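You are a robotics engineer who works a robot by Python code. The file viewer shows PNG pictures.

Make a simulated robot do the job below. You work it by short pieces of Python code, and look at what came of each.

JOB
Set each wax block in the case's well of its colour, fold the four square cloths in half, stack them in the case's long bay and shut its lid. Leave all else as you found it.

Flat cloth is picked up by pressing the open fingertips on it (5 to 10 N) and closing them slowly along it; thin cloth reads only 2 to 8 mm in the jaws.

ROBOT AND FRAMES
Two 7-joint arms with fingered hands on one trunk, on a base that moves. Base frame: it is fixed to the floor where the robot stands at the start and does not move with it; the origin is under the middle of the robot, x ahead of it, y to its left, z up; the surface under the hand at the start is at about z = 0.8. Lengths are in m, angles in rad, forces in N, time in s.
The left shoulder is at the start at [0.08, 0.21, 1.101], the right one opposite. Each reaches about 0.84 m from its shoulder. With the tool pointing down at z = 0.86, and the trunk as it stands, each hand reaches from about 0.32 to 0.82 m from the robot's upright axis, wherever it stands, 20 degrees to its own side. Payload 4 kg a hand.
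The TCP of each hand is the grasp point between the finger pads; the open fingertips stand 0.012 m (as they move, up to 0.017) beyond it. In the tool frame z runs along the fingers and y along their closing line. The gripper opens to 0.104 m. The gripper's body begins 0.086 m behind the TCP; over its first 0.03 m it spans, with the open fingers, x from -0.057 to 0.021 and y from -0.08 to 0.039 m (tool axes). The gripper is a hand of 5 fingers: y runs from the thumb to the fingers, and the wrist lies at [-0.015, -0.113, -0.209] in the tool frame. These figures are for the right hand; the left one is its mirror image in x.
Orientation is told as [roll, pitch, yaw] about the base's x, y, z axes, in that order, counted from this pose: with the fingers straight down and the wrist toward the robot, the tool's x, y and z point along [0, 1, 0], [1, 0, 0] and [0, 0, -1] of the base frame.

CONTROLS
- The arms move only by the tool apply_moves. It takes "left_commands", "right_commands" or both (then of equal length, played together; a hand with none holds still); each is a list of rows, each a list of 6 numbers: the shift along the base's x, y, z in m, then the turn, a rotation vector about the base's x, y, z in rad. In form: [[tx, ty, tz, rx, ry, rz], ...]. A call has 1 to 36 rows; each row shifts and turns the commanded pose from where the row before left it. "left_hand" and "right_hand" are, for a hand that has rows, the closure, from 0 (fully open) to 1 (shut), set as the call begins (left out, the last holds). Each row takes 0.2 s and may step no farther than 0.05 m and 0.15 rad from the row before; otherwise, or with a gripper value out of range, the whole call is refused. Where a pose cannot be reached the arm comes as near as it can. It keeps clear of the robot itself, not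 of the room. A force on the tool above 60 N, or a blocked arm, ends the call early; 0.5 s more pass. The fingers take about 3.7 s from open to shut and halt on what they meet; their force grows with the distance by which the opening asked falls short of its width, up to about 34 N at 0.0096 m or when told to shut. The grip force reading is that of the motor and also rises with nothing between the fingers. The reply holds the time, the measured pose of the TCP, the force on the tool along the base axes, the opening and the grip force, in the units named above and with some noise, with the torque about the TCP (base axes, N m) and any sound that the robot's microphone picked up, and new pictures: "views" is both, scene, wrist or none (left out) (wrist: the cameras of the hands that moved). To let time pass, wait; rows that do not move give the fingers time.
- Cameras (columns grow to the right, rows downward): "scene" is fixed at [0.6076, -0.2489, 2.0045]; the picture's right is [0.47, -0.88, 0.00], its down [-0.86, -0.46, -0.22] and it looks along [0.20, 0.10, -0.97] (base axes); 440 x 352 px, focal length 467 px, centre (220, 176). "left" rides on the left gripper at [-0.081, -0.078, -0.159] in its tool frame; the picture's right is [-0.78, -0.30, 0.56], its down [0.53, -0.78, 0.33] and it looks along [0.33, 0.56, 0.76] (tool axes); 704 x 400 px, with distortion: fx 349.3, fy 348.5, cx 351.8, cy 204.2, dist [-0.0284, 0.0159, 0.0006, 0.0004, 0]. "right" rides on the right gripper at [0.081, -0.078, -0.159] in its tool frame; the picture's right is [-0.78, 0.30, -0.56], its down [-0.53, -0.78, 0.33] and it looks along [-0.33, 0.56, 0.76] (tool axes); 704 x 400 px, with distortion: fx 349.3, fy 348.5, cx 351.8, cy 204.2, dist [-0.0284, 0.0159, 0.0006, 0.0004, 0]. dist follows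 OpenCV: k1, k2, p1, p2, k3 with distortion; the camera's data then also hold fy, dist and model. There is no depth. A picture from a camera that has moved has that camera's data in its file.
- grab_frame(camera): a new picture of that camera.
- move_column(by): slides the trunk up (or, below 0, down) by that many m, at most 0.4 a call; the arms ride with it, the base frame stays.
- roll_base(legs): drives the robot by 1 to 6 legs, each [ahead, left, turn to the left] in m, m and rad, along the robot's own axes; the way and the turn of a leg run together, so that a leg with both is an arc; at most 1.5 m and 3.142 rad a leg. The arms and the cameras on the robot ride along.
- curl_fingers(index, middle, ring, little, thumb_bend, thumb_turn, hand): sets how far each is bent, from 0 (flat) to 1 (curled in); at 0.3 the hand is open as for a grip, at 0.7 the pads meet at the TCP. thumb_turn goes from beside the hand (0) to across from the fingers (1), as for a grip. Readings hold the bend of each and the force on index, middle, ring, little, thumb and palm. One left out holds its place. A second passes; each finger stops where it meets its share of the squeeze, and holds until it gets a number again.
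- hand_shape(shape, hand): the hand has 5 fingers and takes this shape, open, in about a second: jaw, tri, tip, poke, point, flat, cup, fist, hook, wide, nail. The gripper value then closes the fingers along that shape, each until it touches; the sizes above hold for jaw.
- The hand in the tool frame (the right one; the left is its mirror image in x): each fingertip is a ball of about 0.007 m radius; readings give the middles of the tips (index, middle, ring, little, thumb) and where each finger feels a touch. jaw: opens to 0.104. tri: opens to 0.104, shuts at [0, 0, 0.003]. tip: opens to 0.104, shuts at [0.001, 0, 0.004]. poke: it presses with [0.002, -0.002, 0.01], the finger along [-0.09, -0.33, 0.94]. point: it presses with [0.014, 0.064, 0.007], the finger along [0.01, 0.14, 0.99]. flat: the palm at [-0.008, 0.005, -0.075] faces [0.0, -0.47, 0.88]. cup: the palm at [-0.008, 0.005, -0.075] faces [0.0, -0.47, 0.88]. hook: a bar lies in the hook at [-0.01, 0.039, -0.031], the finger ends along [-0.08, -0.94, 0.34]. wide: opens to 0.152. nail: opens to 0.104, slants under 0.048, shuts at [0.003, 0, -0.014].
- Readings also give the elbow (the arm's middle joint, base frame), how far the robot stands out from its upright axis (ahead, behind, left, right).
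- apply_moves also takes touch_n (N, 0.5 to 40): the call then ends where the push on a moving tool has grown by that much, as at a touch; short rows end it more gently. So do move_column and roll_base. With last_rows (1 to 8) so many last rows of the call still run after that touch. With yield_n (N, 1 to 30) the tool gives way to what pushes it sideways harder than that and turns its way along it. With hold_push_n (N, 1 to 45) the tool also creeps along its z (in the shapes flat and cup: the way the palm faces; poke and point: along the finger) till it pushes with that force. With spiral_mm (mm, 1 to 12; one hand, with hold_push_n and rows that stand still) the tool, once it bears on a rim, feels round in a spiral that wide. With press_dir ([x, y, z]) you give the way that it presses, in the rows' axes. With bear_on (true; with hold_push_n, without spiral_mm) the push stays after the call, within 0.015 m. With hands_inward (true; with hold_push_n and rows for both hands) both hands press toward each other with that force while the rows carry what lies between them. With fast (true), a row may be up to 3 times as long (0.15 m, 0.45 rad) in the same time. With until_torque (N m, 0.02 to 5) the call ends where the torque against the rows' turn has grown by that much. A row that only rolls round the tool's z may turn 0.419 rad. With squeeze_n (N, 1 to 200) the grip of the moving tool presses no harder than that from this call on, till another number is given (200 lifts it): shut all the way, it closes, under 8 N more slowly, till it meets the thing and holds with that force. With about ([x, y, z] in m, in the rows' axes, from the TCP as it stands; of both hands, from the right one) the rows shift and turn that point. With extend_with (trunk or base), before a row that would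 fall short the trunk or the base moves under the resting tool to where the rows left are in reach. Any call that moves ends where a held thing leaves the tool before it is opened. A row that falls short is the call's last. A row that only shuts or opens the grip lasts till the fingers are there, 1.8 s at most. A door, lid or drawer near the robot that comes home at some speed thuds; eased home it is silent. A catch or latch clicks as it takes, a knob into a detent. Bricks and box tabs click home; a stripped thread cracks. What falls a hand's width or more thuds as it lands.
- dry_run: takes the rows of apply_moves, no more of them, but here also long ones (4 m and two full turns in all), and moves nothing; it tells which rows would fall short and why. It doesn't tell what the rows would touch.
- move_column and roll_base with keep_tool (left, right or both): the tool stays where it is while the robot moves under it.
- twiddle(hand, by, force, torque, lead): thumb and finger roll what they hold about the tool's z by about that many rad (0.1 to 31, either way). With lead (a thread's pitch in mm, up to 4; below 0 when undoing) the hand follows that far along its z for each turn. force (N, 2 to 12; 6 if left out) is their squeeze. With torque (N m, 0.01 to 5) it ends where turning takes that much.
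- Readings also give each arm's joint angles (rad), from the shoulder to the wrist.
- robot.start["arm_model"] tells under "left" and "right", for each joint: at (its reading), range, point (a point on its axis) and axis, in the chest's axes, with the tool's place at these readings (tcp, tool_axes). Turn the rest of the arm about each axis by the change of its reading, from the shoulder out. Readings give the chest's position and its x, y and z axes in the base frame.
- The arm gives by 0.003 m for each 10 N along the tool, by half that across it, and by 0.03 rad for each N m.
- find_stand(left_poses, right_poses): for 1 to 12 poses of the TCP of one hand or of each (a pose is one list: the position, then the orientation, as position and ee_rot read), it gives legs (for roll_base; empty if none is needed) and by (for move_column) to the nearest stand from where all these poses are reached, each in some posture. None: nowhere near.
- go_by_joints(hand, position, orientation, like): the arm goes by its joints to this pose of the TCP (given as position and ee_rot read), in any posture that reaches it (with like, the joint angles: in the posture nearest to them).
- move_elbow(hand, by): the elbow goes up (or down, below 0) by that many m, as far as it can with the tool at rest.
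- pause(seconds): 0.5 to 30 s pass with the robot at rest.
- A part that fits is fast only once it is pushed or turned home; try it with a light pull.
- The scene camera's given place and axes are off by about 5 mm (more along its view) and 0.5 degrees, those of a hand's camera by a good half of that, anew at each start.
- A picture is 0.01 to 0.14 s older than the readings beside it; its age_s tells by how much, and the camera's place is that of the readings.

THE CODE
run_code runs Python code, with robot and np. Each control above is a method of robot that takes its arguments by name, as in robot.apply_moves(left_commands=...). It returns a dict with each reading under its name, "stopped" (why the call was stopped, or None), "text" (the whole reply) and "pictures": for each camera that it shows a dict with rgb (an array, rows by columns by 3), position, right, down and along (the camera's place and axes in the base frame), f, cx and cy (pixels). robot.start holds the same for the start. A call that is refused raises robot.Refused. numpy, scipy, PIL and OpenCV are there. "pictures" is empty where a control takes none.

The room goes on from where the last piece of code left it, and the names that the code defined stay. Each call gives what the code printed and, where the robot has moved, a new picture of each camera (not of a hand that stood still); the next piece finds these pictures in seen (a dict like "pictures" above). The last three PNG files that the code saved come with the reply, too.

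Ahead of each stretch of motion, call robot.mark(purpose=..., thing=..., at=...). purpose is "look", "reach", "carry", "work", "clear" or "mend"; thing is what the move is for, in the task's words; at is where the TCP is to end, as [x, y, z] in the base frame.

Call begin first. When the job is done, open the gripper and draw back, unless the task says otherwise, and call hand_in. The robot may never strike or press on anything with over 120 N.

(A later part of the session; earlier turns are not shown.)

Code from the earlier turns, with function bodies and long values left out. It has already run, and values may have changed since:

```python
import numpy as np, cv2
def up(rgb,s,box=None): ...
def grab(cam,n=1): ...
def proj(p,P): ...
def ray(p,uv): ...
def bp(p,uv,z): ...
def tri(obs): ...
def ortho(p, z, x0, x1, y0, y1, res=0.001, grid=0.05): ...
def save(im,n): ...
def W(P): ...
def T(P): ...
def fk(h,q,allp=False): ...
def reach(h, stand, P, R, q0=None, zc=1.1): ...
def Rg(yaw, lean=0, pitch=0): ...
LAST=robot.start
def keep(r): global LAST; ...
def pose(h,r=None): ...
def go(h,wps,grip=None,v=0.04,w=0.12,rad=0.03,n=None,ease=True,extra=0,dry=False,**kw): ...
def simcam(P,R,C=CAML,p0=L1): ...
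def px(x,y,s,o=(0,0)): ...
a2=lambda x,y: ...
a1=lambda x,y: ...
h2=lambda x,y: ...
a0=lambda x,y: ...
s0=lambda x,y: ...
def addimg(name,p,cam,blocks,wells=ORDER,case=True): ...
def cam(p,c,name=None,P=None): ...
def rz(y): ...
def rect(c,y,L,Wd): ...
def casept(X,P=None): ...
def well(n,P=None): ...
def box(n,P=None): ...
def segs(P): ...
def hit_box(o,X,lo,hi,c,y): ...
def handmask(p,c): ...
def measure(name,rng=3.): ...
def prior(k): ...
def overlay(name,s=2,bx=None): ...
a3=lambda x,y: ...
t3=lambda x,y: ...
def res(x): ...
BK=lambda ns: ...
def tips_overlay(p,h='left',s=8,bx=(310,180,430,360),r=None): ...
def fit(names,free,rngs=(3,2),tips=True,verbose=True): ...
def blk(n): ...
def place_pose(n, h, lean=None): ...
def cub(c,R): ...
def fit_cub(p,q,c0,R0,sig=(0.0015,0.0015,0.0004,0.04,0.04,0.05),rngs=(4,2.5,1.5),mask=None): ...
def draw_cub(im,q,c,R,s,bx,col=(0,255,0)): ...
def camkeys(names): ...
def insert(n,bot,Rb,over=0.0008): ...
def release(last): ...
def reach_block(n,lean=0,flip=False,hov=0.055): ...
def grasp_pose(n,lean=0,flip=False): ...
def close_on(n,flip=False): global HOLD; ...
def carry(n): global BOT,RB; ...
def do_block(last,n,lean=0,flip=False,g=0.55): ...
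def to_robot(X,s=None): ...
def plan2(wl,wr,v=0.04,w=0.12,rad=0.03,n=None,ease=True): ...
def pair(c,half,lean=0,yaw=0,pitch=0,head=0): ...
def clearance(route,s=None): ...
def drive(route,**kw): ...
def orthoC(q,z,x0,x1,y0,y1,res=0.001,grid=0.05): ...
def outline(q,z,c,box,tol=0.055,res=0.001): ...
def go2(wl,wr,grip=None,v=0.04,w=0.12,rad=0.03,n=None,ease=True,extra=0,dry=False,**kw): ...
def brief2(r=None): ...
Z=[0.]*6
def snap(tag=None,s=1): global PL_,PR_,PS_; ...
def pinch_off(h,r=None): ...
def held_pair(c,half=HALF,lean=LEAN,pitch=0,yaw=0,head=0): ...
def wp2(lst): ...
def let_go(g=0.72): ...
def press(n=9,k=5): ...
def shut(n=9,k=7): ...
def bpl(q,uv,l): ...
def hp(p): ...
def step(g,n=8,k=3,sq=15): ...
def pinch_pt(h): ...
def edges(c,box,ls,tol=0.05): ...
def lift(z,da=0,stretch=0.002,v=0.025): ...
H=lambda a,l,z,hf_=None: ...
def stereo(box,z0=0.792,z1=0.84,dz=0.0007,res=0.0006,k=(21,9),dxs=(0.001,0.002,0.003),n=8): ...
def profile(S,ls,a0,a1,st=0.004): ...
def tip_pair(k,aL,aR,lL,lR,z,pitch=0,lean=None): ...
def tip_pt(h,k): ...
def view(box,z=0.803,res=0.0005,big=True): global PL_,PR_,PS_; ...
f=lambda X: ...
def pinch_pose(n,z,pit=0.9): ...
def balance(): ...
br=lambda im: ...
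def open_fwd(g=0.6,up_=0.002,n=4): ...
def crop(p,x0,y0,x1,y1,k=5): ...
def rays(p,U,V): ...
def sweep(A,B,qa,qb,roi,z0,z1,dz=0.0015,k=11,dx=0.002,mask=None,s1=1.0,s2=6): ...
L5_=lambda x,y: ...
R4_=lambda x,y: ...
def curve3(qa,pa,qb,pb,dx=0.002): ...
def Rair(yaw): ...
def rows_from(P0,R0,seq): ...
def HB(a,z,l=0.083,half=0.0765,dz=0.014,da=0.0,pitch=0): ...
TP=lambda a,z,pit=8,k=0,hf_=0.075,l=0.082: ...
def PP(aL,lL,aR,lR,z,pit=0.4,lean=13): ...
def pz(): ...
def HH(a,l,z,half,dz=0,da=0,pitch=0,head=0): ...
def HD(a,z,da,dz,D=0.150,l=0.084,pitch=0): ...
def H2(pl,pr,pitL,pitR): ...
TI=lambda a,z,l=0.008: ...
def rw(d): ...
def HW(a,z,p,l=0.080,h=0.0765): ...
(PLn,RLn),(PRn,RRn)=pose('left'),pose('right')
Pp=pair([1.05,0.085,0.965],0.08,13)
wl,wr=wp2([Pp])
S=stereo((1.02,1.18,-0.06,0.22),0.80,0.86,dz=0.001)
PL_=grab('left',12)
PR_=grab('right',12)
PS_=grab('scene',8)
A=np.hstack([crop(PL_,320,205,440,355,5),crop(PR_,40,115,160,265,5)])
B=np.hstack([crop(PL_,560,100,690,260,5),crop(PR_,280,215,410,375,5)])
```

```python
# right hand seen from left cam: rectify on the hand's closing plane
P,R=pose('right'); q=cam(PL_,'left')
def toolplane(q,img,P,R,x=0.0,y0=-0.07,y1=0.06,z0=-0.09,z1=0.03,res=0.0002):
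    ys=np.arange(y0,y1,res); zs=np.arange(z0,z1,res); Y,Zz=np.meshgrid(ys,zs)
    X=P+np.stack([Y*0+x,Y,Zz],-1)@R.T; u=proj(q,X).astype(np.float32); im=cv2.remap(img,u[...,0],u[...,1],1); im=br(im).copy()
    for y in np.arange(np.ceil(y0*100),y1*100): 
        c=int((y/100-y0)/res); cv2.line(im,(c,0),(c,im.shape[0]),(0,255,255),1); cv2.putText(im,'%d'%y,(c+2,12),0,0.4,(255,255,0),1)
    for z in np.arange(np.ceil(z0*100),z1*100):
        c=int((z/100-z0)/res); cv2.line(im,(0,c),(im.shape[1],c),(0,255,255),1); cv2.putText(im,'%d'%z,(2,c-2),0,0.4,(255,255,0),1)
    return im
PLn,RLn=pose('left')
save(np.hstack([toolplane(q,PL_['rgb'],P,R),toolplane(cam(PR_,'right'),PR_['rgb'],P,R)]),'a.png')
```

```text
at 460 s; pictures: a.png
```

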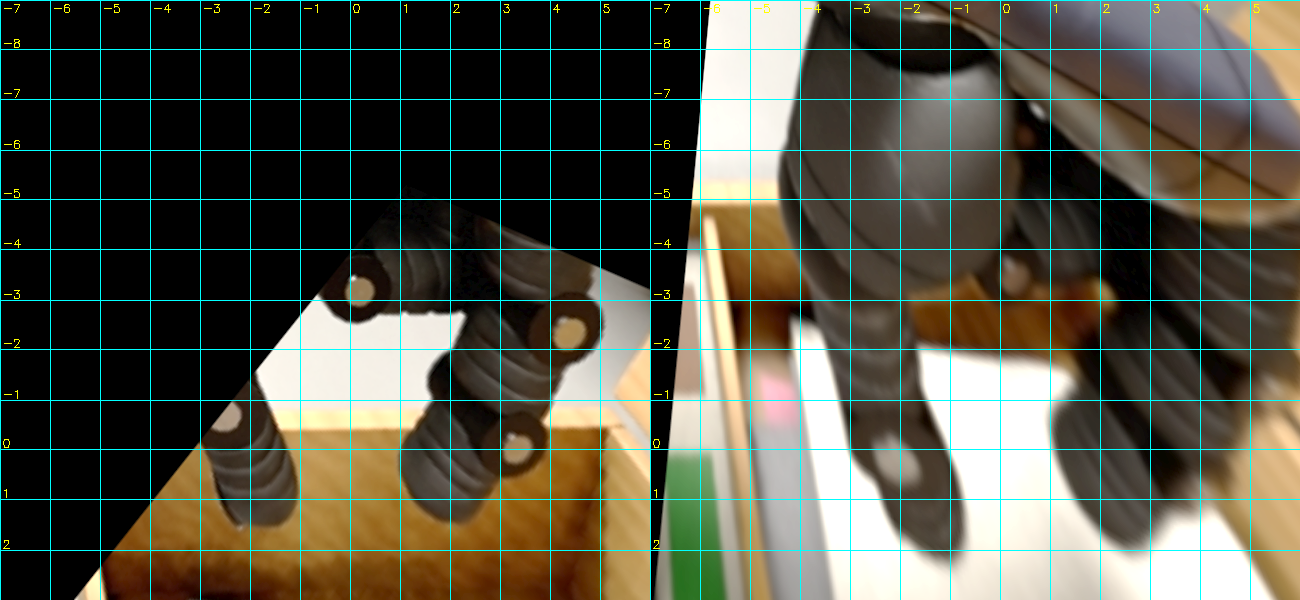

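```python
HG=np.array([1.185,0.873])
def lidpt(th,r,s,l):
    t=np.radians(th); return np.array([HG[0]-r*np.cos(t)+s*np.sin(t),l,HG[1]+r*np.sin(t)+s*np.cos(t)])
for st in [(0.3706,0.137,1.1),(0.40,0.137,1.1),(0.42,0.137,1.1),(0.43,0.137,1.1)]:
    print(st,'clear %.3f'%clearance([st]))
    q=np.array(LAST['right_joint angles'])
    for th,ph,r_,s_ in [(109,42,0.255,-0.008),(90,40,0.27,0),(60,40,0.275,0.005),(30,45,0.275,0.008),(0,48,0.272,0.005)]:
        P=lidpt(th,r_,s_,0.075); R=Rg(0,0,-ph)
        q,e1,e2=reach('right',st,P,R,q); pts=fk('right',q,True)[2]
        Rc=rz(np.radians(st[2])); el=Rc@pts[3]+[st[0],st[1],1.1]; wr_=Rc@pts[5]+[st[0],st[1],1.1]
        print('  ',th,P.round(3),'err %.4f %.3f'%(e1,e2),q.round(2),'elbow',el.round(2),'wrist',wr_.round(2))
qs=cam(PS_,'scene')
save(np.hstack([ortho(qs,1.15,0.3,0.9,-0.2,0.45,0.001),ortho(qs,0.8,0.3,0.9,-0.2,0.45,0.001)]),'c.png')
save(crop(PS_,300,0,440,200,5),'b.png')
```

```text
(0.3706, 0.137, 1.1) clear 0.106
   109 [1.26  0.075 1.117] err 0.0064 0.018 [-0.15  1.72 -1.65  0.08  0.99 -0.41  0.68] elbow [ 0.75 -0.04  1.15] wrist [1.03 0.06 1.19]
   90 [1.185 0.075 1.143] err 0.0000 0.000 [ 0.15  1.86 -1.66  0.75  0.82 -0.72  1.05] elbow [ 0.73 -0.13  1.19] wrist [0.96 0.06 1.23]
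   60 [1.052 0.075 1.114] err 0.0000 0.000 [ 0.46  1.92 -1.59  1.49  0.62 -1.07  1.43] elbow [ 0.7  -0.21  1.2 ] wrist [0.83 0.06 1.2 ]
   30 [0.951 0.075 1.017] err 0.0000 0.000 [ 0.53  1.74 -1.75  1.96  0.2  -1.4   1.78] elbow [ 0.7  -0.23  1.16] wrist [0.72 0.06 1.09]
   0 [0.913 0.075 0.878] err 0.0000 0.000 [ 0.44  1.41 -2.16  1.92 -0.27 -1.58  2.05] elbow [ 0.72 -0.21  1.07] wrist [0.68 0.06 0.93]
(0.4, 0.137, 1.1) clear 0.085
   109 [1.26  0.075 1.117] err 0.0000 0.000 [ 0.01  1.75 -1.61  0.43  0.76 -0.56  0.94] elbow [ 0.78 -0.09  1.15] wrist [1.04 0.06 1.2 ]
   90 [1.185 0.075 1.143] err 0.0000 0.000 [ 0.24  1.86 -1.58  0.94  0.72 -0.83  1.12] elbow [ 0.76 -0.15  1.19] wrist [0.96 0.06 1.23]
   60 [1.052 0.075 1.114] err 0.0000 0.000 [ 0.51  1.89 -1.51  1.61  0.59 -1.17  1.42] elbow [ 0.72 -0.22  1.19] wrist [0.83 0.06 1.2 ]
   30 [0.951 0.075 1.017] err 0.0000 0.000 [ 0.54  1.71 -1.72  2.06  0.18 -1.5   1.76] elbow [ 0.73 -0.23  1.14] wrist [0.72 0.06 1.09]
   0 [0.913 0.075 0.878] err 0.0000 0.000 [ 0.44  1.39 -2.18  2.   -0.31 -1.68  2.04] elbow [ 0.75 -0.21  1.06] wrist [0.68 0.06 0.93]
(0.42, 0.137, 1.1) clear 0.071
   109 [1.26  0.075 1.117] err 0.0000 0.000 [ 0.1   1.74 -1.55  0.62  0.64 -0.65  1.03] elbow [ 0.79 -0.11  1.15] wrist [1.04 0.06 1.2 ]
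   90 [1.185 0.075 1.143] err 0.0000 0.000 [ 0.29  1.84 -1.51  1.06  0.66 -0.9   1.14] elbow [ 0.77 -0.17  1.18] wrist [0.96 0.06 1.23]
   60 [1.052 0.075 1.114] err 0.0000 0.000 [ 0.53  1.86 -1.45  1.69  0.57 -1.24  1.41] elbow [ 0.74 -0.23  1.18] wrist [0.83 0.06 1.2 ]
   30 [0.951 0.075 1.017] err 0.0000 0.000 [ 0.54  1.67 -1.7   2.12  0.16 -1.57  1.74] elbow [ 0.75 -0.24  1.13] wrist [0.72 0.06 1.09]
   0 [0.913 0.075 0.878] err 0.0000 0.000 [ 0.43  1.36 -2.2   2.05 -0.33 -1.75  2.03] elbow [ 0.77 -0.2   1.05] wrist [0.68 0.06 0.93]
(0.43, 0.137, 1.1) clear 0.063
   109 [1.26  0.075 1.117] err 0.0000 0.000 [ 0.13  1.74 -1.53  0.71  0.6  -0.69  1.07] elbow [ 0.8  -0.12  1.15] wrist [1.04 0.06 1.2 ]
   90 [1.185 0.075 1.143] err 0.0000 0.000 [ 0.32  1.83 -1.48  1.11  0.64 -0.94  1.15] elbow [ 0.78 -0.17  1.18] wrist [0.96 0.06 1.23]
   60 [1.052 0.075 1.114] err 0.0000 0.000 [ 0.53  1.84 -1.43  1.73  0.56 -1.28  1.4 ] elbow [ 0.75 -0.23  1.18] wrist [0.83 0.06 1.2 ]
   30 [0.951 0.075 1.017] err 0.0000 0.000 [ 0.53  1.66 -1.69  2.16  0.16 -1.61  1.73] elbow [ 0.76 -0.23  1.13] wrist [0.72 0.06 1.09]
   0 [0.913 0.075 0.878] err 0.0000 0.000 [ 0.43  1.35 -2.21  2.07 -0.34 -1.79  2.03] elbow [ 0.78 -0.2   1.05] wrist [0.68 0.06 0.93]
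at 460 s; pictures: c.png, b.png
```

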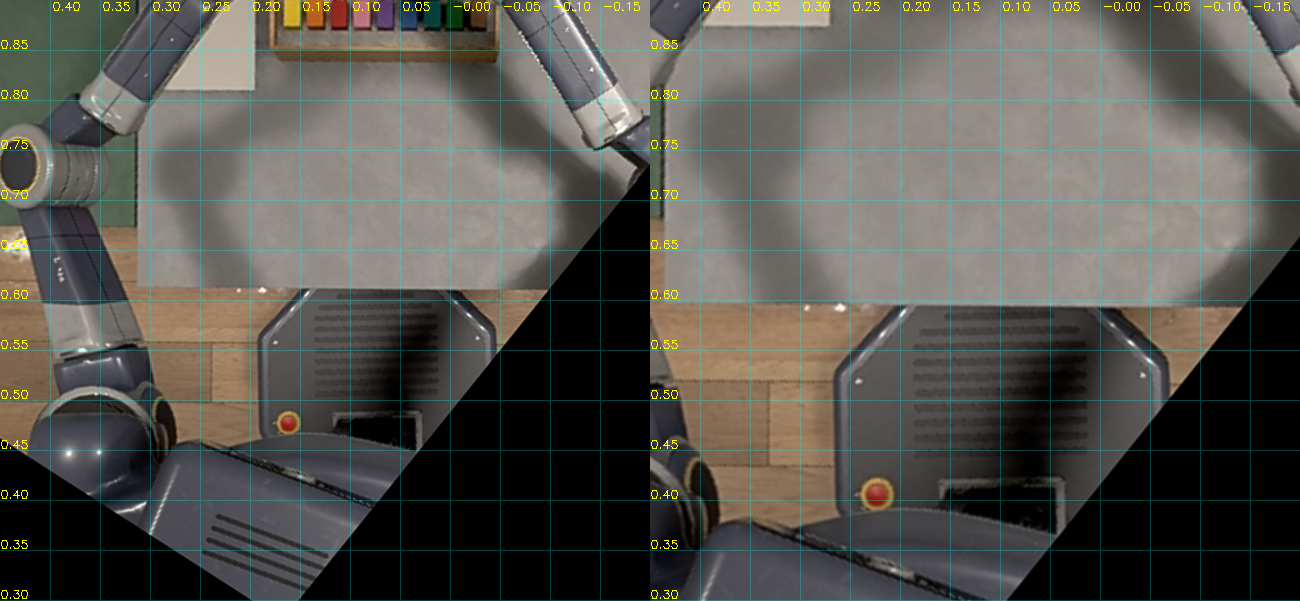

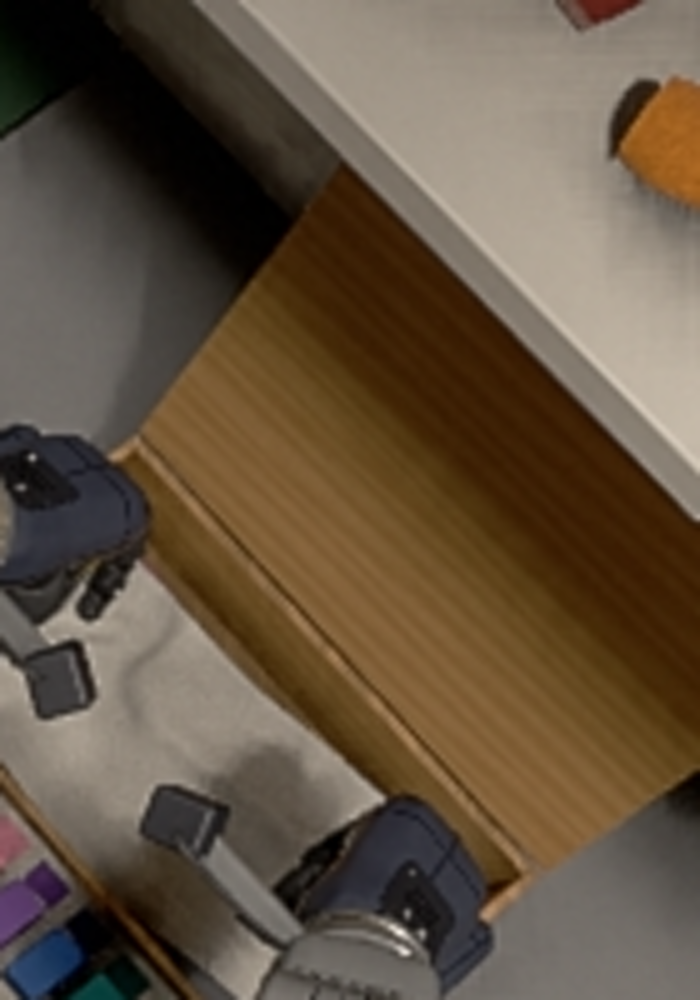

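```python
robot.mark(purpose="reach",thing="case's lid",at=W([1.26,0.078,1.117]).tolist())
drive([(0.412,0.137,1.1)]); brief2()
PLn,RLn=pose('left'); PRn,RRn=pose('right')
wl=[(np.array([1.0,0.25,0.985]),Rg(-15,-8,-12)),(np.array([0.85,0.36,0.99]),Rg(-38,0,-35))]
wr=[(np.array([1.11,0.035,1.05]),Rg(0,7,-20)),(np.array([1.16,0.078,1.15]),Rg(0,0,-42))]
t=go2(wl,wr,v=0.03,w=0.09,rad=0.06,dry=True)
if 'every row is in reach' in t:
    go2(wl,wr,v=0.03,w=0.09,rad=0.06,left_hand=0.3,right_hand=0.47,extra=1)
    print([T(np.array(LAST[h+'_elbow'])).round(3) for h in ['left','right']], LAST['right_joint angles'])
    PL_=grab('left',6); PR_=grab('right',6)
    save(up(PL_['rgb'],2),'a.png'); save(up(PR_['rgb'],2),'b.png')
```

```text
clearance 0.076
t 461.2 base [0.4119 0.1392 1.2276] None
left t=461.2 P [1.0902 0.1649 0.9657] rpy [-13.    0.   -0.2] F [ 0.7 -2.2  1.9] open 0.0211 grip 0.1 ff [0.0, 0.1, 0.0, 0.0, 0.1, 0.1]
right t=461.2 P [1.0898 0.0054 0.965 ] rpy [12.9  0.1  0.1] F [1.9 1.8 0.7] open 0.0211 grip 0.2 ff [0.1, 0.0, 0.0, 0.0, 0.0, 0.0]
   >> stops so far: 1
12 ['every row is in reach']
left t=465.0 P [0.8514 0.36   0.9896] rpy [ -0.4 -35.3 -37.9] F [ 1.3 -2.7  1.9] open 0.0749 grip 0.1 ff [0.1, 0.0, 0.0, 0.0, 0.0, 0.0]
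right t=465.0 P [1.1598 0.0788 1.1497] rpy [ -0.2 -41.8   0.4] F [ 0.5 -0.4  0.9] open 0.0538 grip 0.0 ff [0.1, 0.1, 0.0, 0.0, 0.0, 0.0]
   >> stops so far: 1
[array([0.469, 0.582, 0.908]), array([ 0.764, -0.182,  1.18 ])] [0.353, 1.847, -1.473, 1.197, 0.602, -0.967, 1.194]
at 465 s; pictures: scene, right, left, a.png, b.png
```

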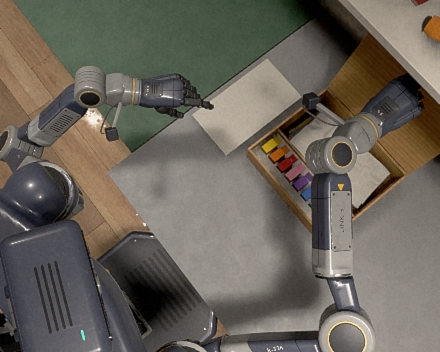

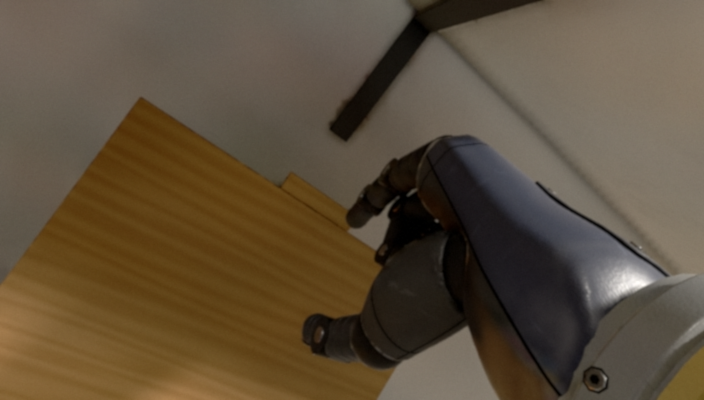

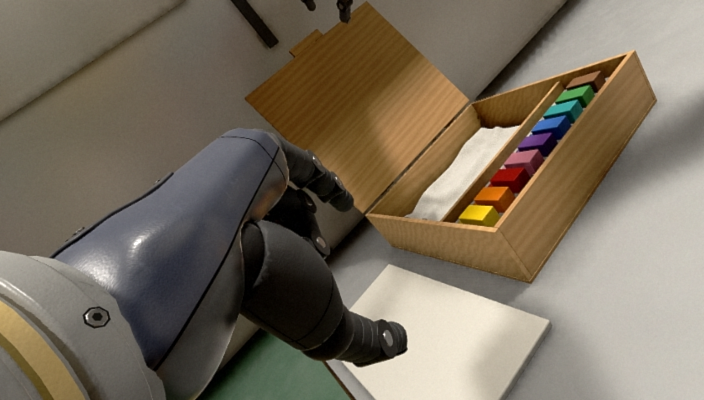

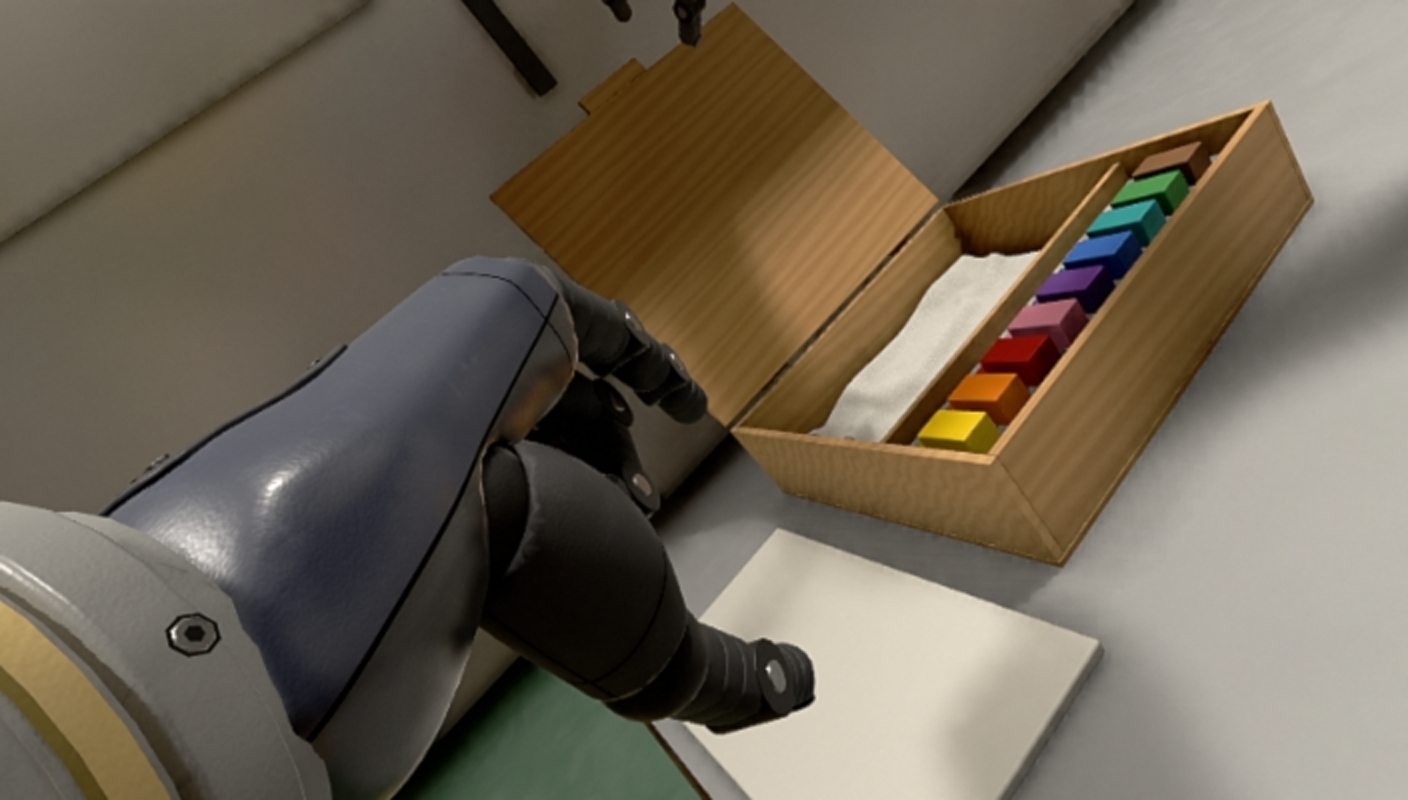

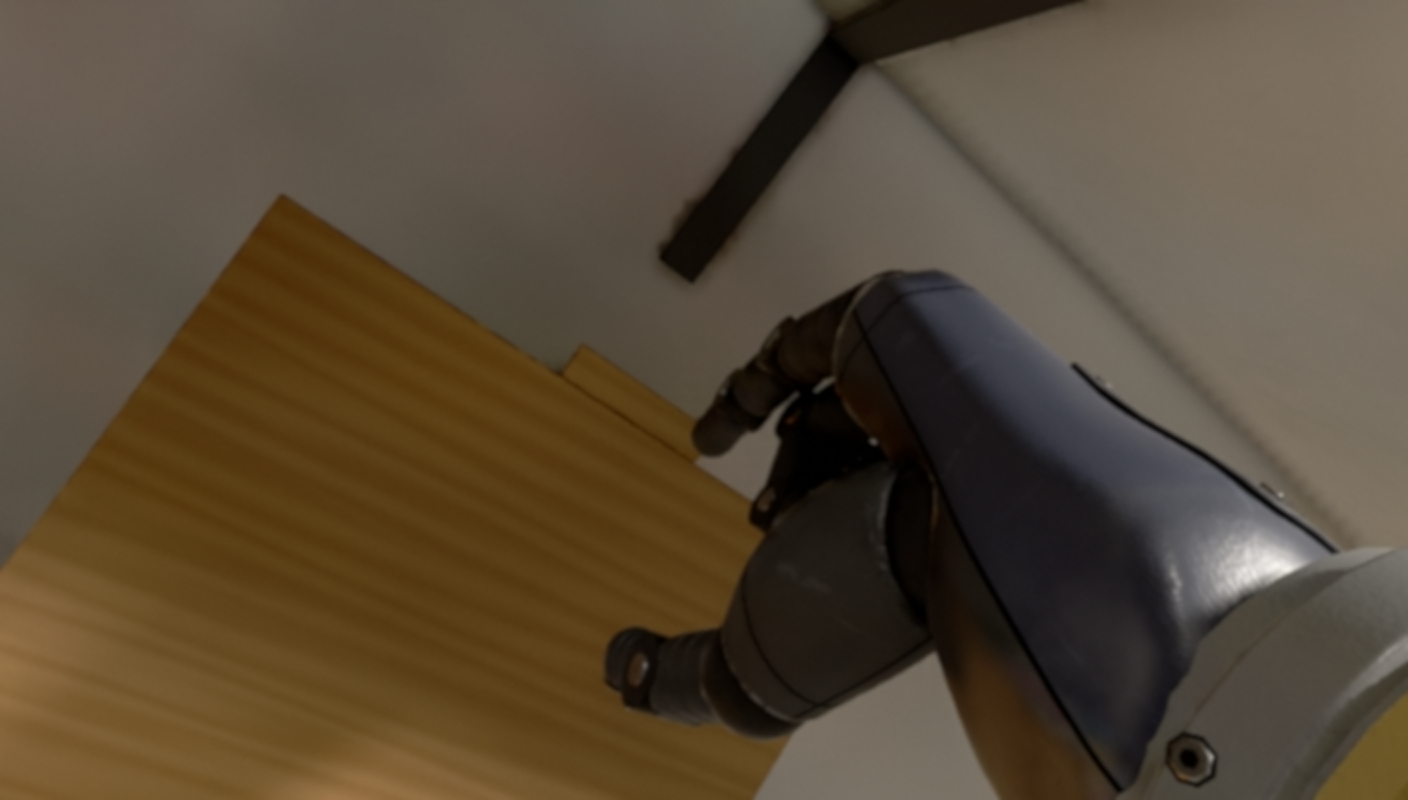

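```python
PL_=grab('left',12); PR_=grab('right',12)
def zc(p,x0,y0,w,h,k=8):
    im=br(up(p['rgb'][y0:y0+h,x0:x0+w],k)).copy()
    for x in range((x0//10+1)*10,x0+w,10):
        c=int((x-x0+0.5)*k); cv2.line(im,(c,0),(c,8),(0,255,255),1); cv2.putText(im,str(x),(c-12,20),0,0.4,(0,255,255),1)
    for y in range((y0//10+1)*10,y0+h,10):
        c=int((y-y0+0.5)*k); cv2.line(im,(0,c),(8,c),(0,255,255),1); cv2.putText(im,str(y),(10,c+4),0,0.4,(0,255,255),1)
    return im
save(np.vstack([np.hstack([zc(PL_,275,15,60,55),zc(PL_,225,75,60,55),zc(PL_,335,185,60,55)]),np.hstack([zc(PR_,260,155,60,55),zc(PR_,110,75,60,55),zc(PL_,440,75,60,55)])]),'c.png')
```

```text
at 465 s; pictures: c.png
```

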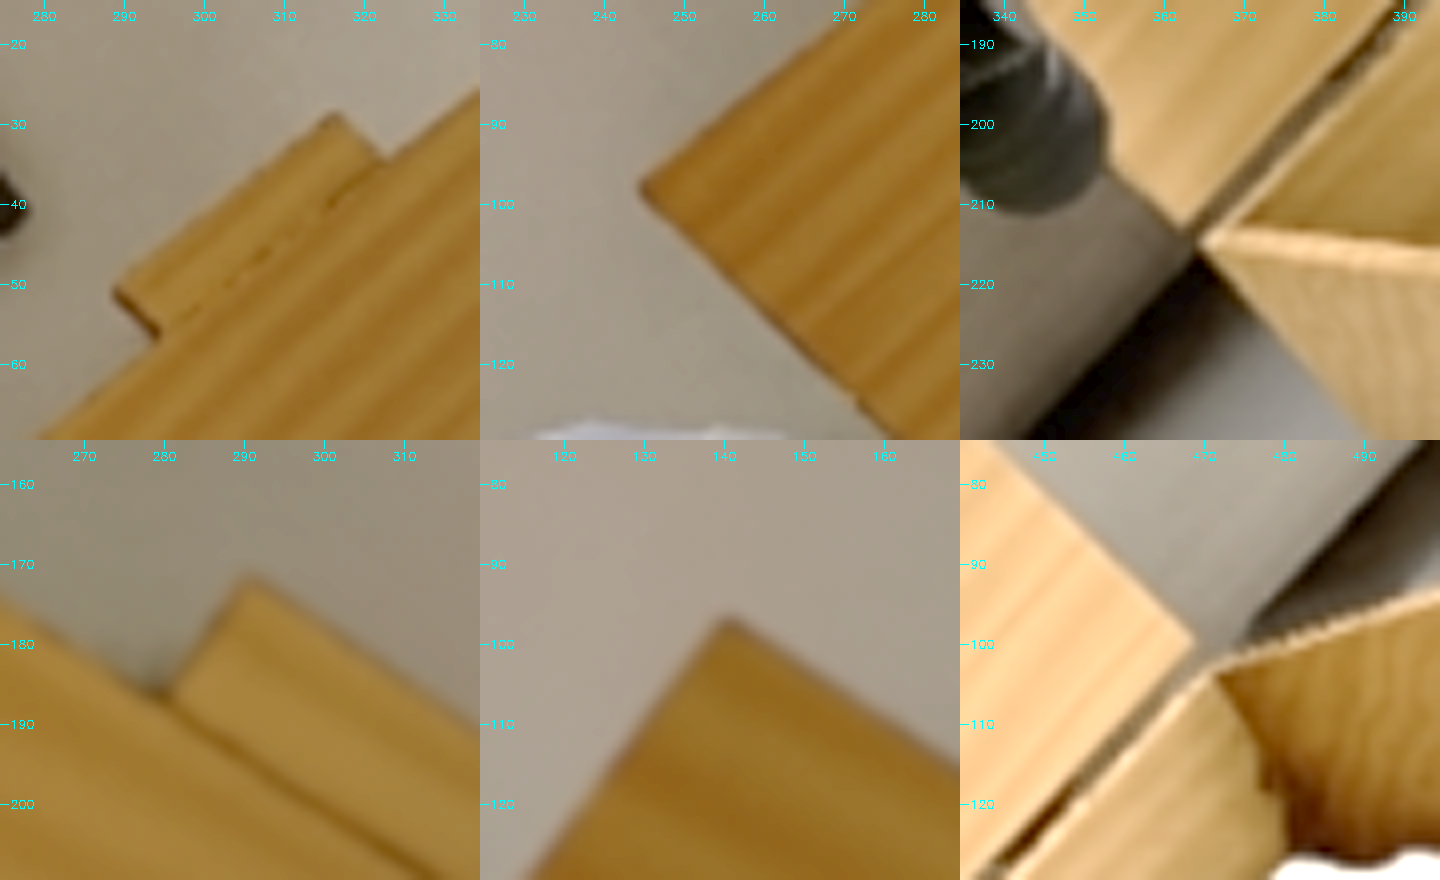

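```python
ql,qr=cam(PL_,'left'),cam(PR_,'right')
print('lid TL',tri([(ql,(245.3,97.8)),(qr,(140.5,96.3))]))
print('tab TL',tri([(ql,(289.6,50.4)),(qr,(290.3,171.0))]))
print('tab BL',tri([(ql,(295.3,56.3)),(qr,(280.6,186.8))]))
def onl(q,uv,l): d=ray(q,uv); p=np.array(q['position']); return p+d*(l-p[1])/d[1]
print('lid BL',onl(ql,(362.5,213.3),0.235),'rim BL',onl(ql,(364.3,215),0.235),'lid BR',onl(ql,(468.8,99.8),-0.069),'lid TR',onl(ql,(366.5,1.5),-0.069))
print('rim FL',bp(ql,(497,230),0.873),'rim FR',bp(ql,(634.5,50.5),0.873), 'rim BL',bp(ql,(364.3,215),0.873))
for l in (0.115,0.118,0.121): print(l,onl(qr,(290.3,171.0),l),onl(ql,(289.6,50.4),l))
print('tabTR',onl(ql,(316.3,28.5),0.048))
print(tip_pt('right',0),tip_pt('right',4),proj(ql,tip_pt('right',0)),proj(ql,tip_pt('right',4)),LAST['right_fingertips'])
print('bracket',tri([(ql,(269.5,47.5)),(qr,(330,129))]))
```

```text
lid TL (array([1.2701, 0.2313, 1.1352]), [array([-1.1, -0.3]), array([0.3, 2.5])])
tab TL (array([1.274 , 0.1145, 1.1502]), [array([-1., -0.]), array([0.5, 2. ])])
tab BL (array([1.2702, 0.1143, 1.1362]), [array([-0.6,  0. ]), array([0.3, 1.2])])
lid BL [1.1837 0.235  0.8789] rim BL [1.1823 0.235  0.8751] lid BR [ 1.182  -0.069   0.8796] lid TR [ 1.2641 -0.069   1.1326]
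rim FL [0.9139 0.2328 0.873 ] rim FR [ 0.9118 -0.0641  0.873 ] rim BL [1.1878 0.2333 0.873 ]
0.115 [1.2793 0.115  1.1502] [1.27   0.115  1.1487]
0.118 [1.2585 0.118  1.1552] [1.2637 0.118  1.1479]
0.121 [1.2378 0.121  1.1602] [1.2574 0.121  1.1471]
tabTR [1.2693 0.048  1.1499]
[1.1872 0.0781 1.1698] [1.1343 0.0784 1.123 ] [311.5441   4.5234] [344.6395  15.3029] [[-0.0009, 0.0338, 0.0033], [-0.0088, -0.0043, -0.0468], [-0.0241, -0.007, -0.0557], [-0.0363, -0.0082, -0.0622], [-0.0002, -0.0368, 0.0029]]
bracket (array([1.3804, 0.0927, 1.19  ]), [array([0.1, 0. ]), array([-0. , -0.1])])
at 465 s; pictures: none, as the robot has not moved
```

```python
def ona(q,uv,a): d=ray(q,uv); p=np.array(q['position']); return p+d*(a-p[0])/d[0]
print('junction',ona(qr,(445,38),1.382),ona(qr,(560,158),1.382),ona(ql,(100,62),1.382),'bracket',ona(qr,(429,33),1.378),ona(qr,(415,17),1.378))
PS_=grab('scene',6); qs=cam(PS_,'scene')
for z in (1.30,1.31,1.32): print(z,bp(qs,(368,32),z),bp(qs,(439,103),z))
HG=np.array([1.1857,0.8756])
def fingers(yi,yt):
    al=np.radians(np.interp(yi,[0.007,0.017,0.034,0.059],[35,25,14,-2])); be=al-np.radians(12)
    t=np.array([yi,0.0037]); d=t-0.019*np.array([-np.sin(al),np.cos(al)]); p=d-0.024*np.array([-np.sin(be),np.cos(be)])
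    ga=np.radians(np.interp(yt,[0.008,0.019,0.036,0.06],[30,22,12,-3]))
    t2=np.array([-yt,0.0035]); d2=t2-0.024*np.array([np.sin(ga),np.cos(ga)]); p2=d2-0.03*np.array([np.sin(ga-0.2),np.cos(ga-0.2)])
    def ch(a,b,c): return np.vstack([np.linspace(a,b,12),np.linspace(b,c,12)]),np.r_[np.linspace(0.0072,0.008,12),np.linspace(0.008,0.009,12)]
    return ch(t,d,p),ch(t2,d2,p2)
def gy(g): o=0.104*(1-g); return o/2+0.0063,o/2+0.009
def toW(pts,Paz,ph):
    f=np.radians(ph); return Paz+pts[:,:1]*np.array([np.cos(f),np.sin(f)])+pts[:,1:]*np.array([np.sin(f),-np.cos(f)])
def lid_clear(Paz,ph,g,th):
    t=np.radians(th); u=np.array([-np.cos(t),np.sin(t)]); n=np.array([np.sin(t),np.cos(t)]); out=[]
    for pts,rad in fingers(*gy(g)):
        X=toW(pts,Paz,ph)-HG; r=X@u; s=X@n
        out.append((np.hypot(np.maximum(r-0.2875,0),np.maximum(abs(s)-0.0026,0))-rad).min())
    return out
def tips_rs(Paz,ph,g,th):
    t=np.radians(th); u=np.array([-np.cos(t),np.sin(t)]); n=np.array([np.sin(t),np.cos(t)])
    return [np.round([(toW(p[:1],Paz,ph)[0]-HG)@u,(toW(p[:1],Paz,ph)[0]-HG)@n],4).tolist() for p,_ in fingers(*gy(g))]
def tcp_from_tab(th,ph,y,z):
    tab=lidpt(th,0.2875,0,0)[[0,2]]; f=np.radians(ph)
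    return tab-y*np.array([np.cos(f),np.sin(f)])-z*np.array([np.sin(f),-np.cos(f)])
KEY=[(108.4,38,0.47,0.0245,-0.012),(100,38,0.55,0.0225,-0.012),(90,38,0.66,0.016,-0.013),(80,38,0.76,0.007,-0.014),(65,38,0.82,0.001,-0.015),(45,40,0.82,-0.003,-0.015),(25,44,0.82,-0.008,-0.013),(12,47,0.82,-0.010,-0.010),(5,48,0.82,-0.011,-0.005),(0,48,0.82,-0.011,-0.003)]
for th,ph,g,y,z in KEY:
    Paz=tcp_from_tab(th,ph,y,z); print(th,Paz.round(4),np.round(lid_clear(Paz,ph,g,th),4),tips_rs(Paz,ph,g,th))
```

```text
junction [1.382  0.0524 1.3389] [ 1.382  -0.1615  1.3349] [1.382  0.3473 1.3313] bracket [1.378  0.0703 1.3302] [1.378  0.0917 1.3318]
1.3 [1.1044 0.1796 1.3   ] [1.1064 0.0143 1.3   ]
1.31 [1.0981 0.1773 1.31  ] [1.1    0.0142 1.31  ]
1.32 [1.0917 0.1749 1.32  ] [1.0936 0.0142 1.32  ]
108.4 [1.2645 1.1239] [0.0033 0.0111] [[0.2866, 0.0183], [0.2281, -0.0209]]
100 [1.2253 1.1354] [0.0015 0.0154] [[0.2823, 0.0165], [0.2363, -0.0252]]
90 [1.1811 1.143 ] [0.0031 0.0137] [[0.2793, 0.0166], [0.2482, -0.0235]]
80 [1.1389 1.1434] [0.0077 0.0071] [[0.2774, 0.0187], [0.2587, -0.0169]]
65 [1.0726 1.1237] [0.0087 0.0049] [[0.2726, 0.0185], [0.2651, -0.0147]]
45 [0.9943 1.0693] [0.0072 0.0071] [[0.2672, 0.017], [0.2704, -0.0169]]
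25 [0.9399 0.9933] [0.0063 0.0057] [[0.2634, 0.0161], [0.2758, -0.0156]]
12 [0.9186 0.9359] [0.0051 0.0028] [[0.2625, 0.0149], [0.2802, -0.0141]]
5 [0.9104 0.9055] [0.0063 0.0002] [[0.2645, 0.0161], [0.2851, -0.011]]
0 [0.9078 0.8818] [ 0.0055 -0.0004] [[0.2647, 0.0153], [0.2876, -0.0098]]
at 465 s; pictures: none, as the robot has not moved
```

```python
from scipy.optimize import brentq
def tcp_tip(th,ph,g,k,r,clr):
    pts=fingers(*gy(g))[k][0][:1]; off=toW(pts,np.zeros(2),ph)[0]
    F=lambda s: lidpt(th,r,s,0)[[0,2]]-off
    s=brentq(lambda s: lid_clear(F(s),ph,g,th)[k]-clr,*((0.045,0.009) if k==0 else (-0.045,-0.008)))
    return F(s)
def pose_az(Paz,ph,l=0.072,yaw=0): return (np.array([Paz[0],l,Paz[1]]),Rg(yaw,0,-ph))
KEY=[(108.4,39,0.44,0,0.279,0.004),(104,39,0.5,0,0.279,0.0),(98,38,0.56,0,0.278,0.0),(90,37,0.66,0,0.277,0.0),(82,36,0.76,0,0.276,0.0),(74,36,0.80,0,0.274,0.002),
     (65,37,0.82,1,0.266,0.004),(55,38,0.82,1,0.268,0.003),(45,40,0.82,1,0.270,0.002),(35,42,0.82,1,0.271,0.002),(25,44,0.82,1,0.273,0.001),(18,46,0.82,1,0.276,0.0),(12,47,0.82,1,0.279,0.0),(6,48,0.82,1,0.283,0.0),(0,48,0.82,1,0.284,0.0)]
ARC={}
for th,ph,g,k,r_,c in KEY:
    Paz=tcp_tip(th,ph,g,k,r_,c); ARC[th]=(Paz,ph,g); print(th,Paz.round(4),np.round(lid_clear(Paz,ph,g,th),4),tips_rs(Paz,ph,g,th))
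P1=ARC[108.4][0]
app=[pose_az([P1[0]-0.003,1.152],40),pose_az(P1,39)]
wps=app+[pose_az(ARC[k][0],ARC[k][1]) for k in list(ARC)[1:]]
r=go('right',wps,v=0.04,rad=0.012,dry=True)
```

```text
108.4 [1.2729 1.1113] [ 0.004  -0.0005] [[0.279, 0.0305], [0.2172, -0.0093]]
104 [1.2444 1.1242] [-0.      0.0116] [[0.279, 0.0193], [0.2254, -0.0214]]
98 [1.2158 1.1335] [-0.     0.016] [[0.278, 0.0168], [0.2342, -0.0258]]
90 [1.1781 1.1411] [0.    0.017] [[0.277, 0.0138], [0.2467, -0.0268]]
82 [1.141  1.1424] [-0.      0.0147] [[0.276, 0.0112], [0.2573, -0.0245]]
74 [1.1058 1.1354] [0.002  0.0124] [[0.274, 0.0118], [0.2618, -0.0222]]
65 [1.0733 1.1247] [0.0097 0.004 ] [[0.2729, 0.0195], [0.266, -0.0138]]
55 [1.0338 1.1019] [0.0114 0.003 ] [[0.2696, 0.0212], [0.268, -0.0128]]
45 [0.9983 1.0727] [0.0123 0.002 ] [[0.2668, 0.0221], [0.27, -0.0118]]
35 [0.9682 1.0363] [0.0115 0.002 ] [[0.2632, 0.0213], [0.271, -0.0118]]
25 [0.9444 0.9964] [0.011 0.001] [[0.2606, 0.0208], [0.273, -0.0109]]
18 [0.9301 0.9662] [0.0098 0.    ] [[0.2609, 0.0196], [0.276, -0.0109]]
12 [0.9204 0.9382] [0.0078 0.    ] [[0.2613, 0.0176], [0.279, -0.0114]]
6 [0.9128 0.9099] [ 0.0063 -0.    ] [[0.2628, 0.0161], [0.283, -0.0113]]
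0 [0.9114 0.8799] [ 0.0036 -0.    ] [[0.2611, 0.0134], [0.284, -0.0117]]
18 every row is in reach
right fingertips at the last pose, as now bent (base frame): [[0.891, -0.3, 0.903], [0.829, -0.284, 0.908], [0.815, -0.295, 0.912], [0.806, -0.303, 0.915], [0.847, -0.282, 0.851]]
at 465 s; pictures: scene
```

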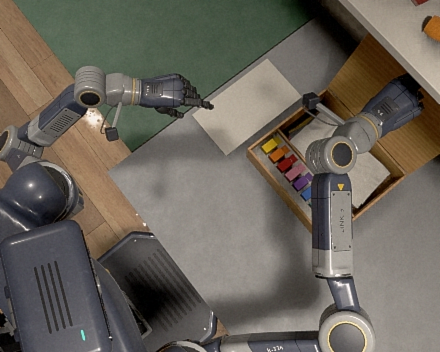

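```python
P1=tcp_tip(108.4,38.5,0.47,0,0.280,0.001); print(P1,lid_clear(P1,38.5,0.47,108.4),tips_rs(P1,38.5,0.47,108.4))
app=[pose_az([P1[0]-0.002,1.153],40),pose_az(P1,38.5)]
robot.mark(purpose="reach",thing="case's lid",at=W(app[1][0]).tolist())
go('right',app,v=0.014,rad=0.014,extra=1)
print(tip_pt('right',0),tip_pt('right',4),LAST['right_joint angles'])
PL_=grab('left',6); PR_=grab('right',6)
save(np.hstack([br(crop(PL_,240,0,380,120,5)),br(crop(PR_,280,150,420,270,5))]),'a.png')
```

```text
[1.2663 1.1161] [np.float64(0.0010000000000016402), np.float64(0.006690468646336156)] [[0.28, 0.0221], [0.2211, -0.0165]]
right t=467.6 P [1.2657 0.0722 1.1192] rpy [  0.2 -39.1  -0.1] F [ 2.5 -0.2  7.8] open 0.0538 grip 0.1 ff [0.1, 3.8, 0.1, 0.0, 0.0, 0.0] stop None
   >> right joints allow a turn about the tool's z of: [0.524, -0.175]
   >> stops so far: 1
[1.294  0.0713 1.1379] [1.239  0.072  1.0938] [0.052, 1.742, -1.459, 0.504, 0.726, -0.649, 0.845]
at 468 s; pictures: scene, right, a.png
```

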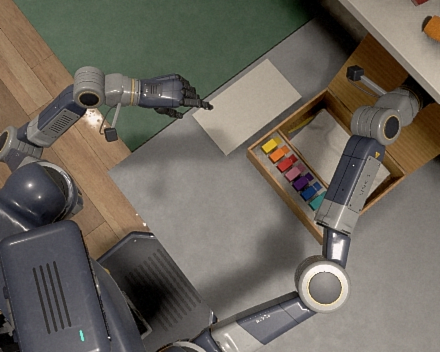

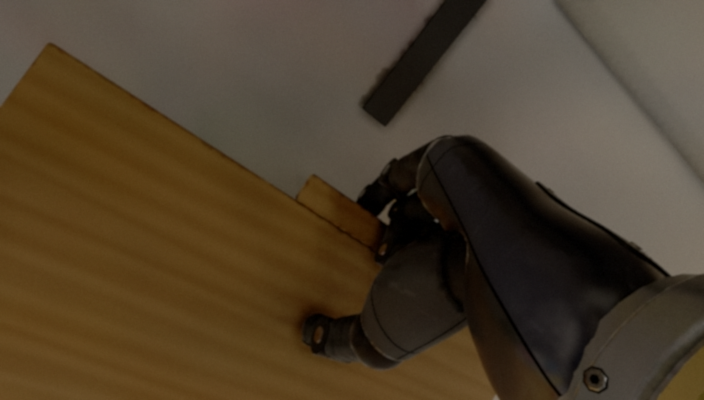

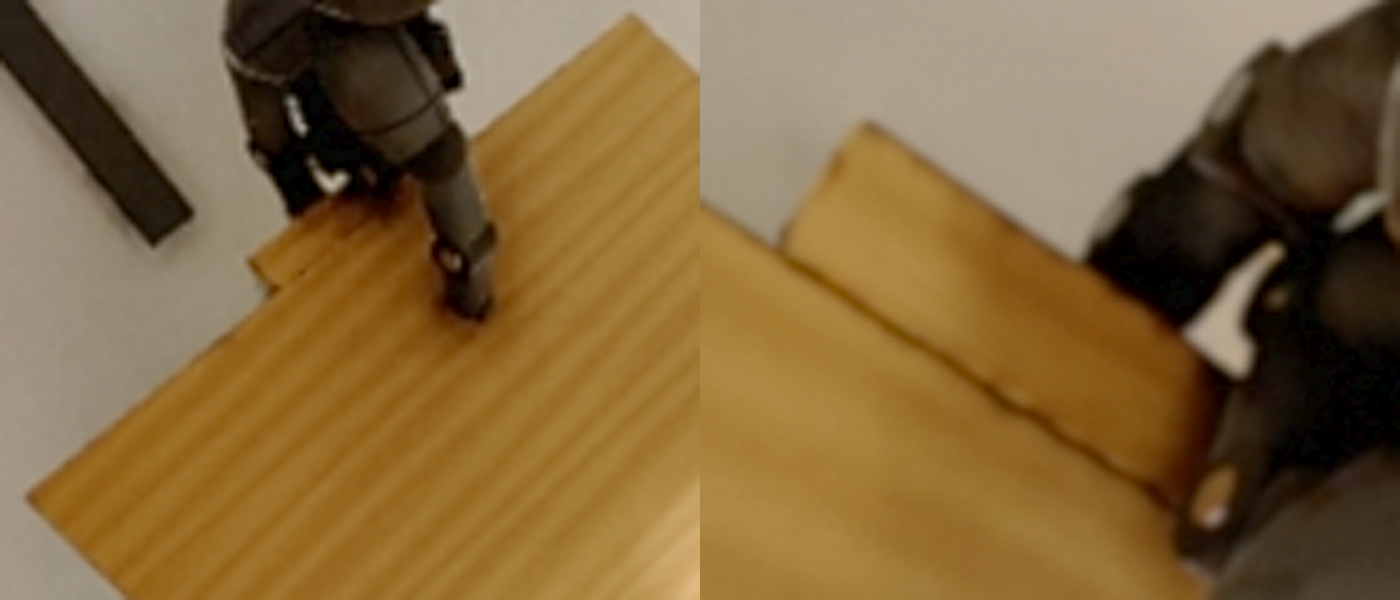

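```python
robot.mark(purpose="work",thing="case's lid",at=W([0.911,0.072,0.88]).tolist())
K1=[(104,38,0.58,0,0.2835,0.0),(100,37.5,0.62,0,0.282,0.0),(96,37,0.62,0,0.281,0.0)]
wps=[]
for th,ph,g,k,r_,c in K1:
    Paz=tcp_tip(th,ph,g,k,r_,c); print(th,Paz.round(4),np.round(lid_clear(Paz,ph,g,th),4)); wps.append(pose_az(Paz,ph))
go('right',wps,grip=0.62,v=0.013,rad=0.02,extra=1)
print(tip_pt('right',0),tip_pt('right',4),LAST['right_joint angles'])
PL_=grab('left',6); PR_=grab('right',6)
save(up(PL_['rgb'],2),'b.png')
save(np.hstack([br(crop(PL_,260,0,400,120,5)),br(crop(PR_,280,150,420,270,5))]),'a.png')
def lid_overlay(p,c,th):
    q=cam(p,c); im=up(p['rgb'],2).copy()
    pts=[lidpt(th,r_,-0.0026,l) for r_,l in [(0.003,0.233),(0.2725,0.233),(0.2725,0.115),(0.2875,0.115),(0.2875,0.048),(0.2725,0.048),(0.2725,-0.069),(0.003,-0.069)]]
    u=(proj(q,np.array(pts))+0.5)*2; cv2.polylines(im,[u.round().astype(np.int32)],True,(0,255,255),1); return im
save(lid_overlay(PL_,'left',96),'b.png')
```

```text
104 [1.2439 1.1328] [-0.      0.0121]
100 [1.2258 1.1379] [-0.      0.0131]
96 [1.2058 1.1409] [0.     0.0166]
right t=469.5 P [1.2074 0.0717 1.1375] rpy [ -0.1 -36.9  -0.4] F [ 2.5 -0.2  2.2] open 0.0397 grip 0.0 ff [0.1, 0.1, 0.1, 0.0, 0.0, 0.1] stop None
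   >> right joints allow a turn about the tool's z of: [1.047, -1.222]
   >> stops so far: 1
[1.231  0.0708 1.1506] [1.1868 0.0712 1.1186] [0.227, 1.817, -1.466, 0.887, 0.733, -0.874, 0.981]
at 469 s; pictures: scene, right, a.png, b.png
```

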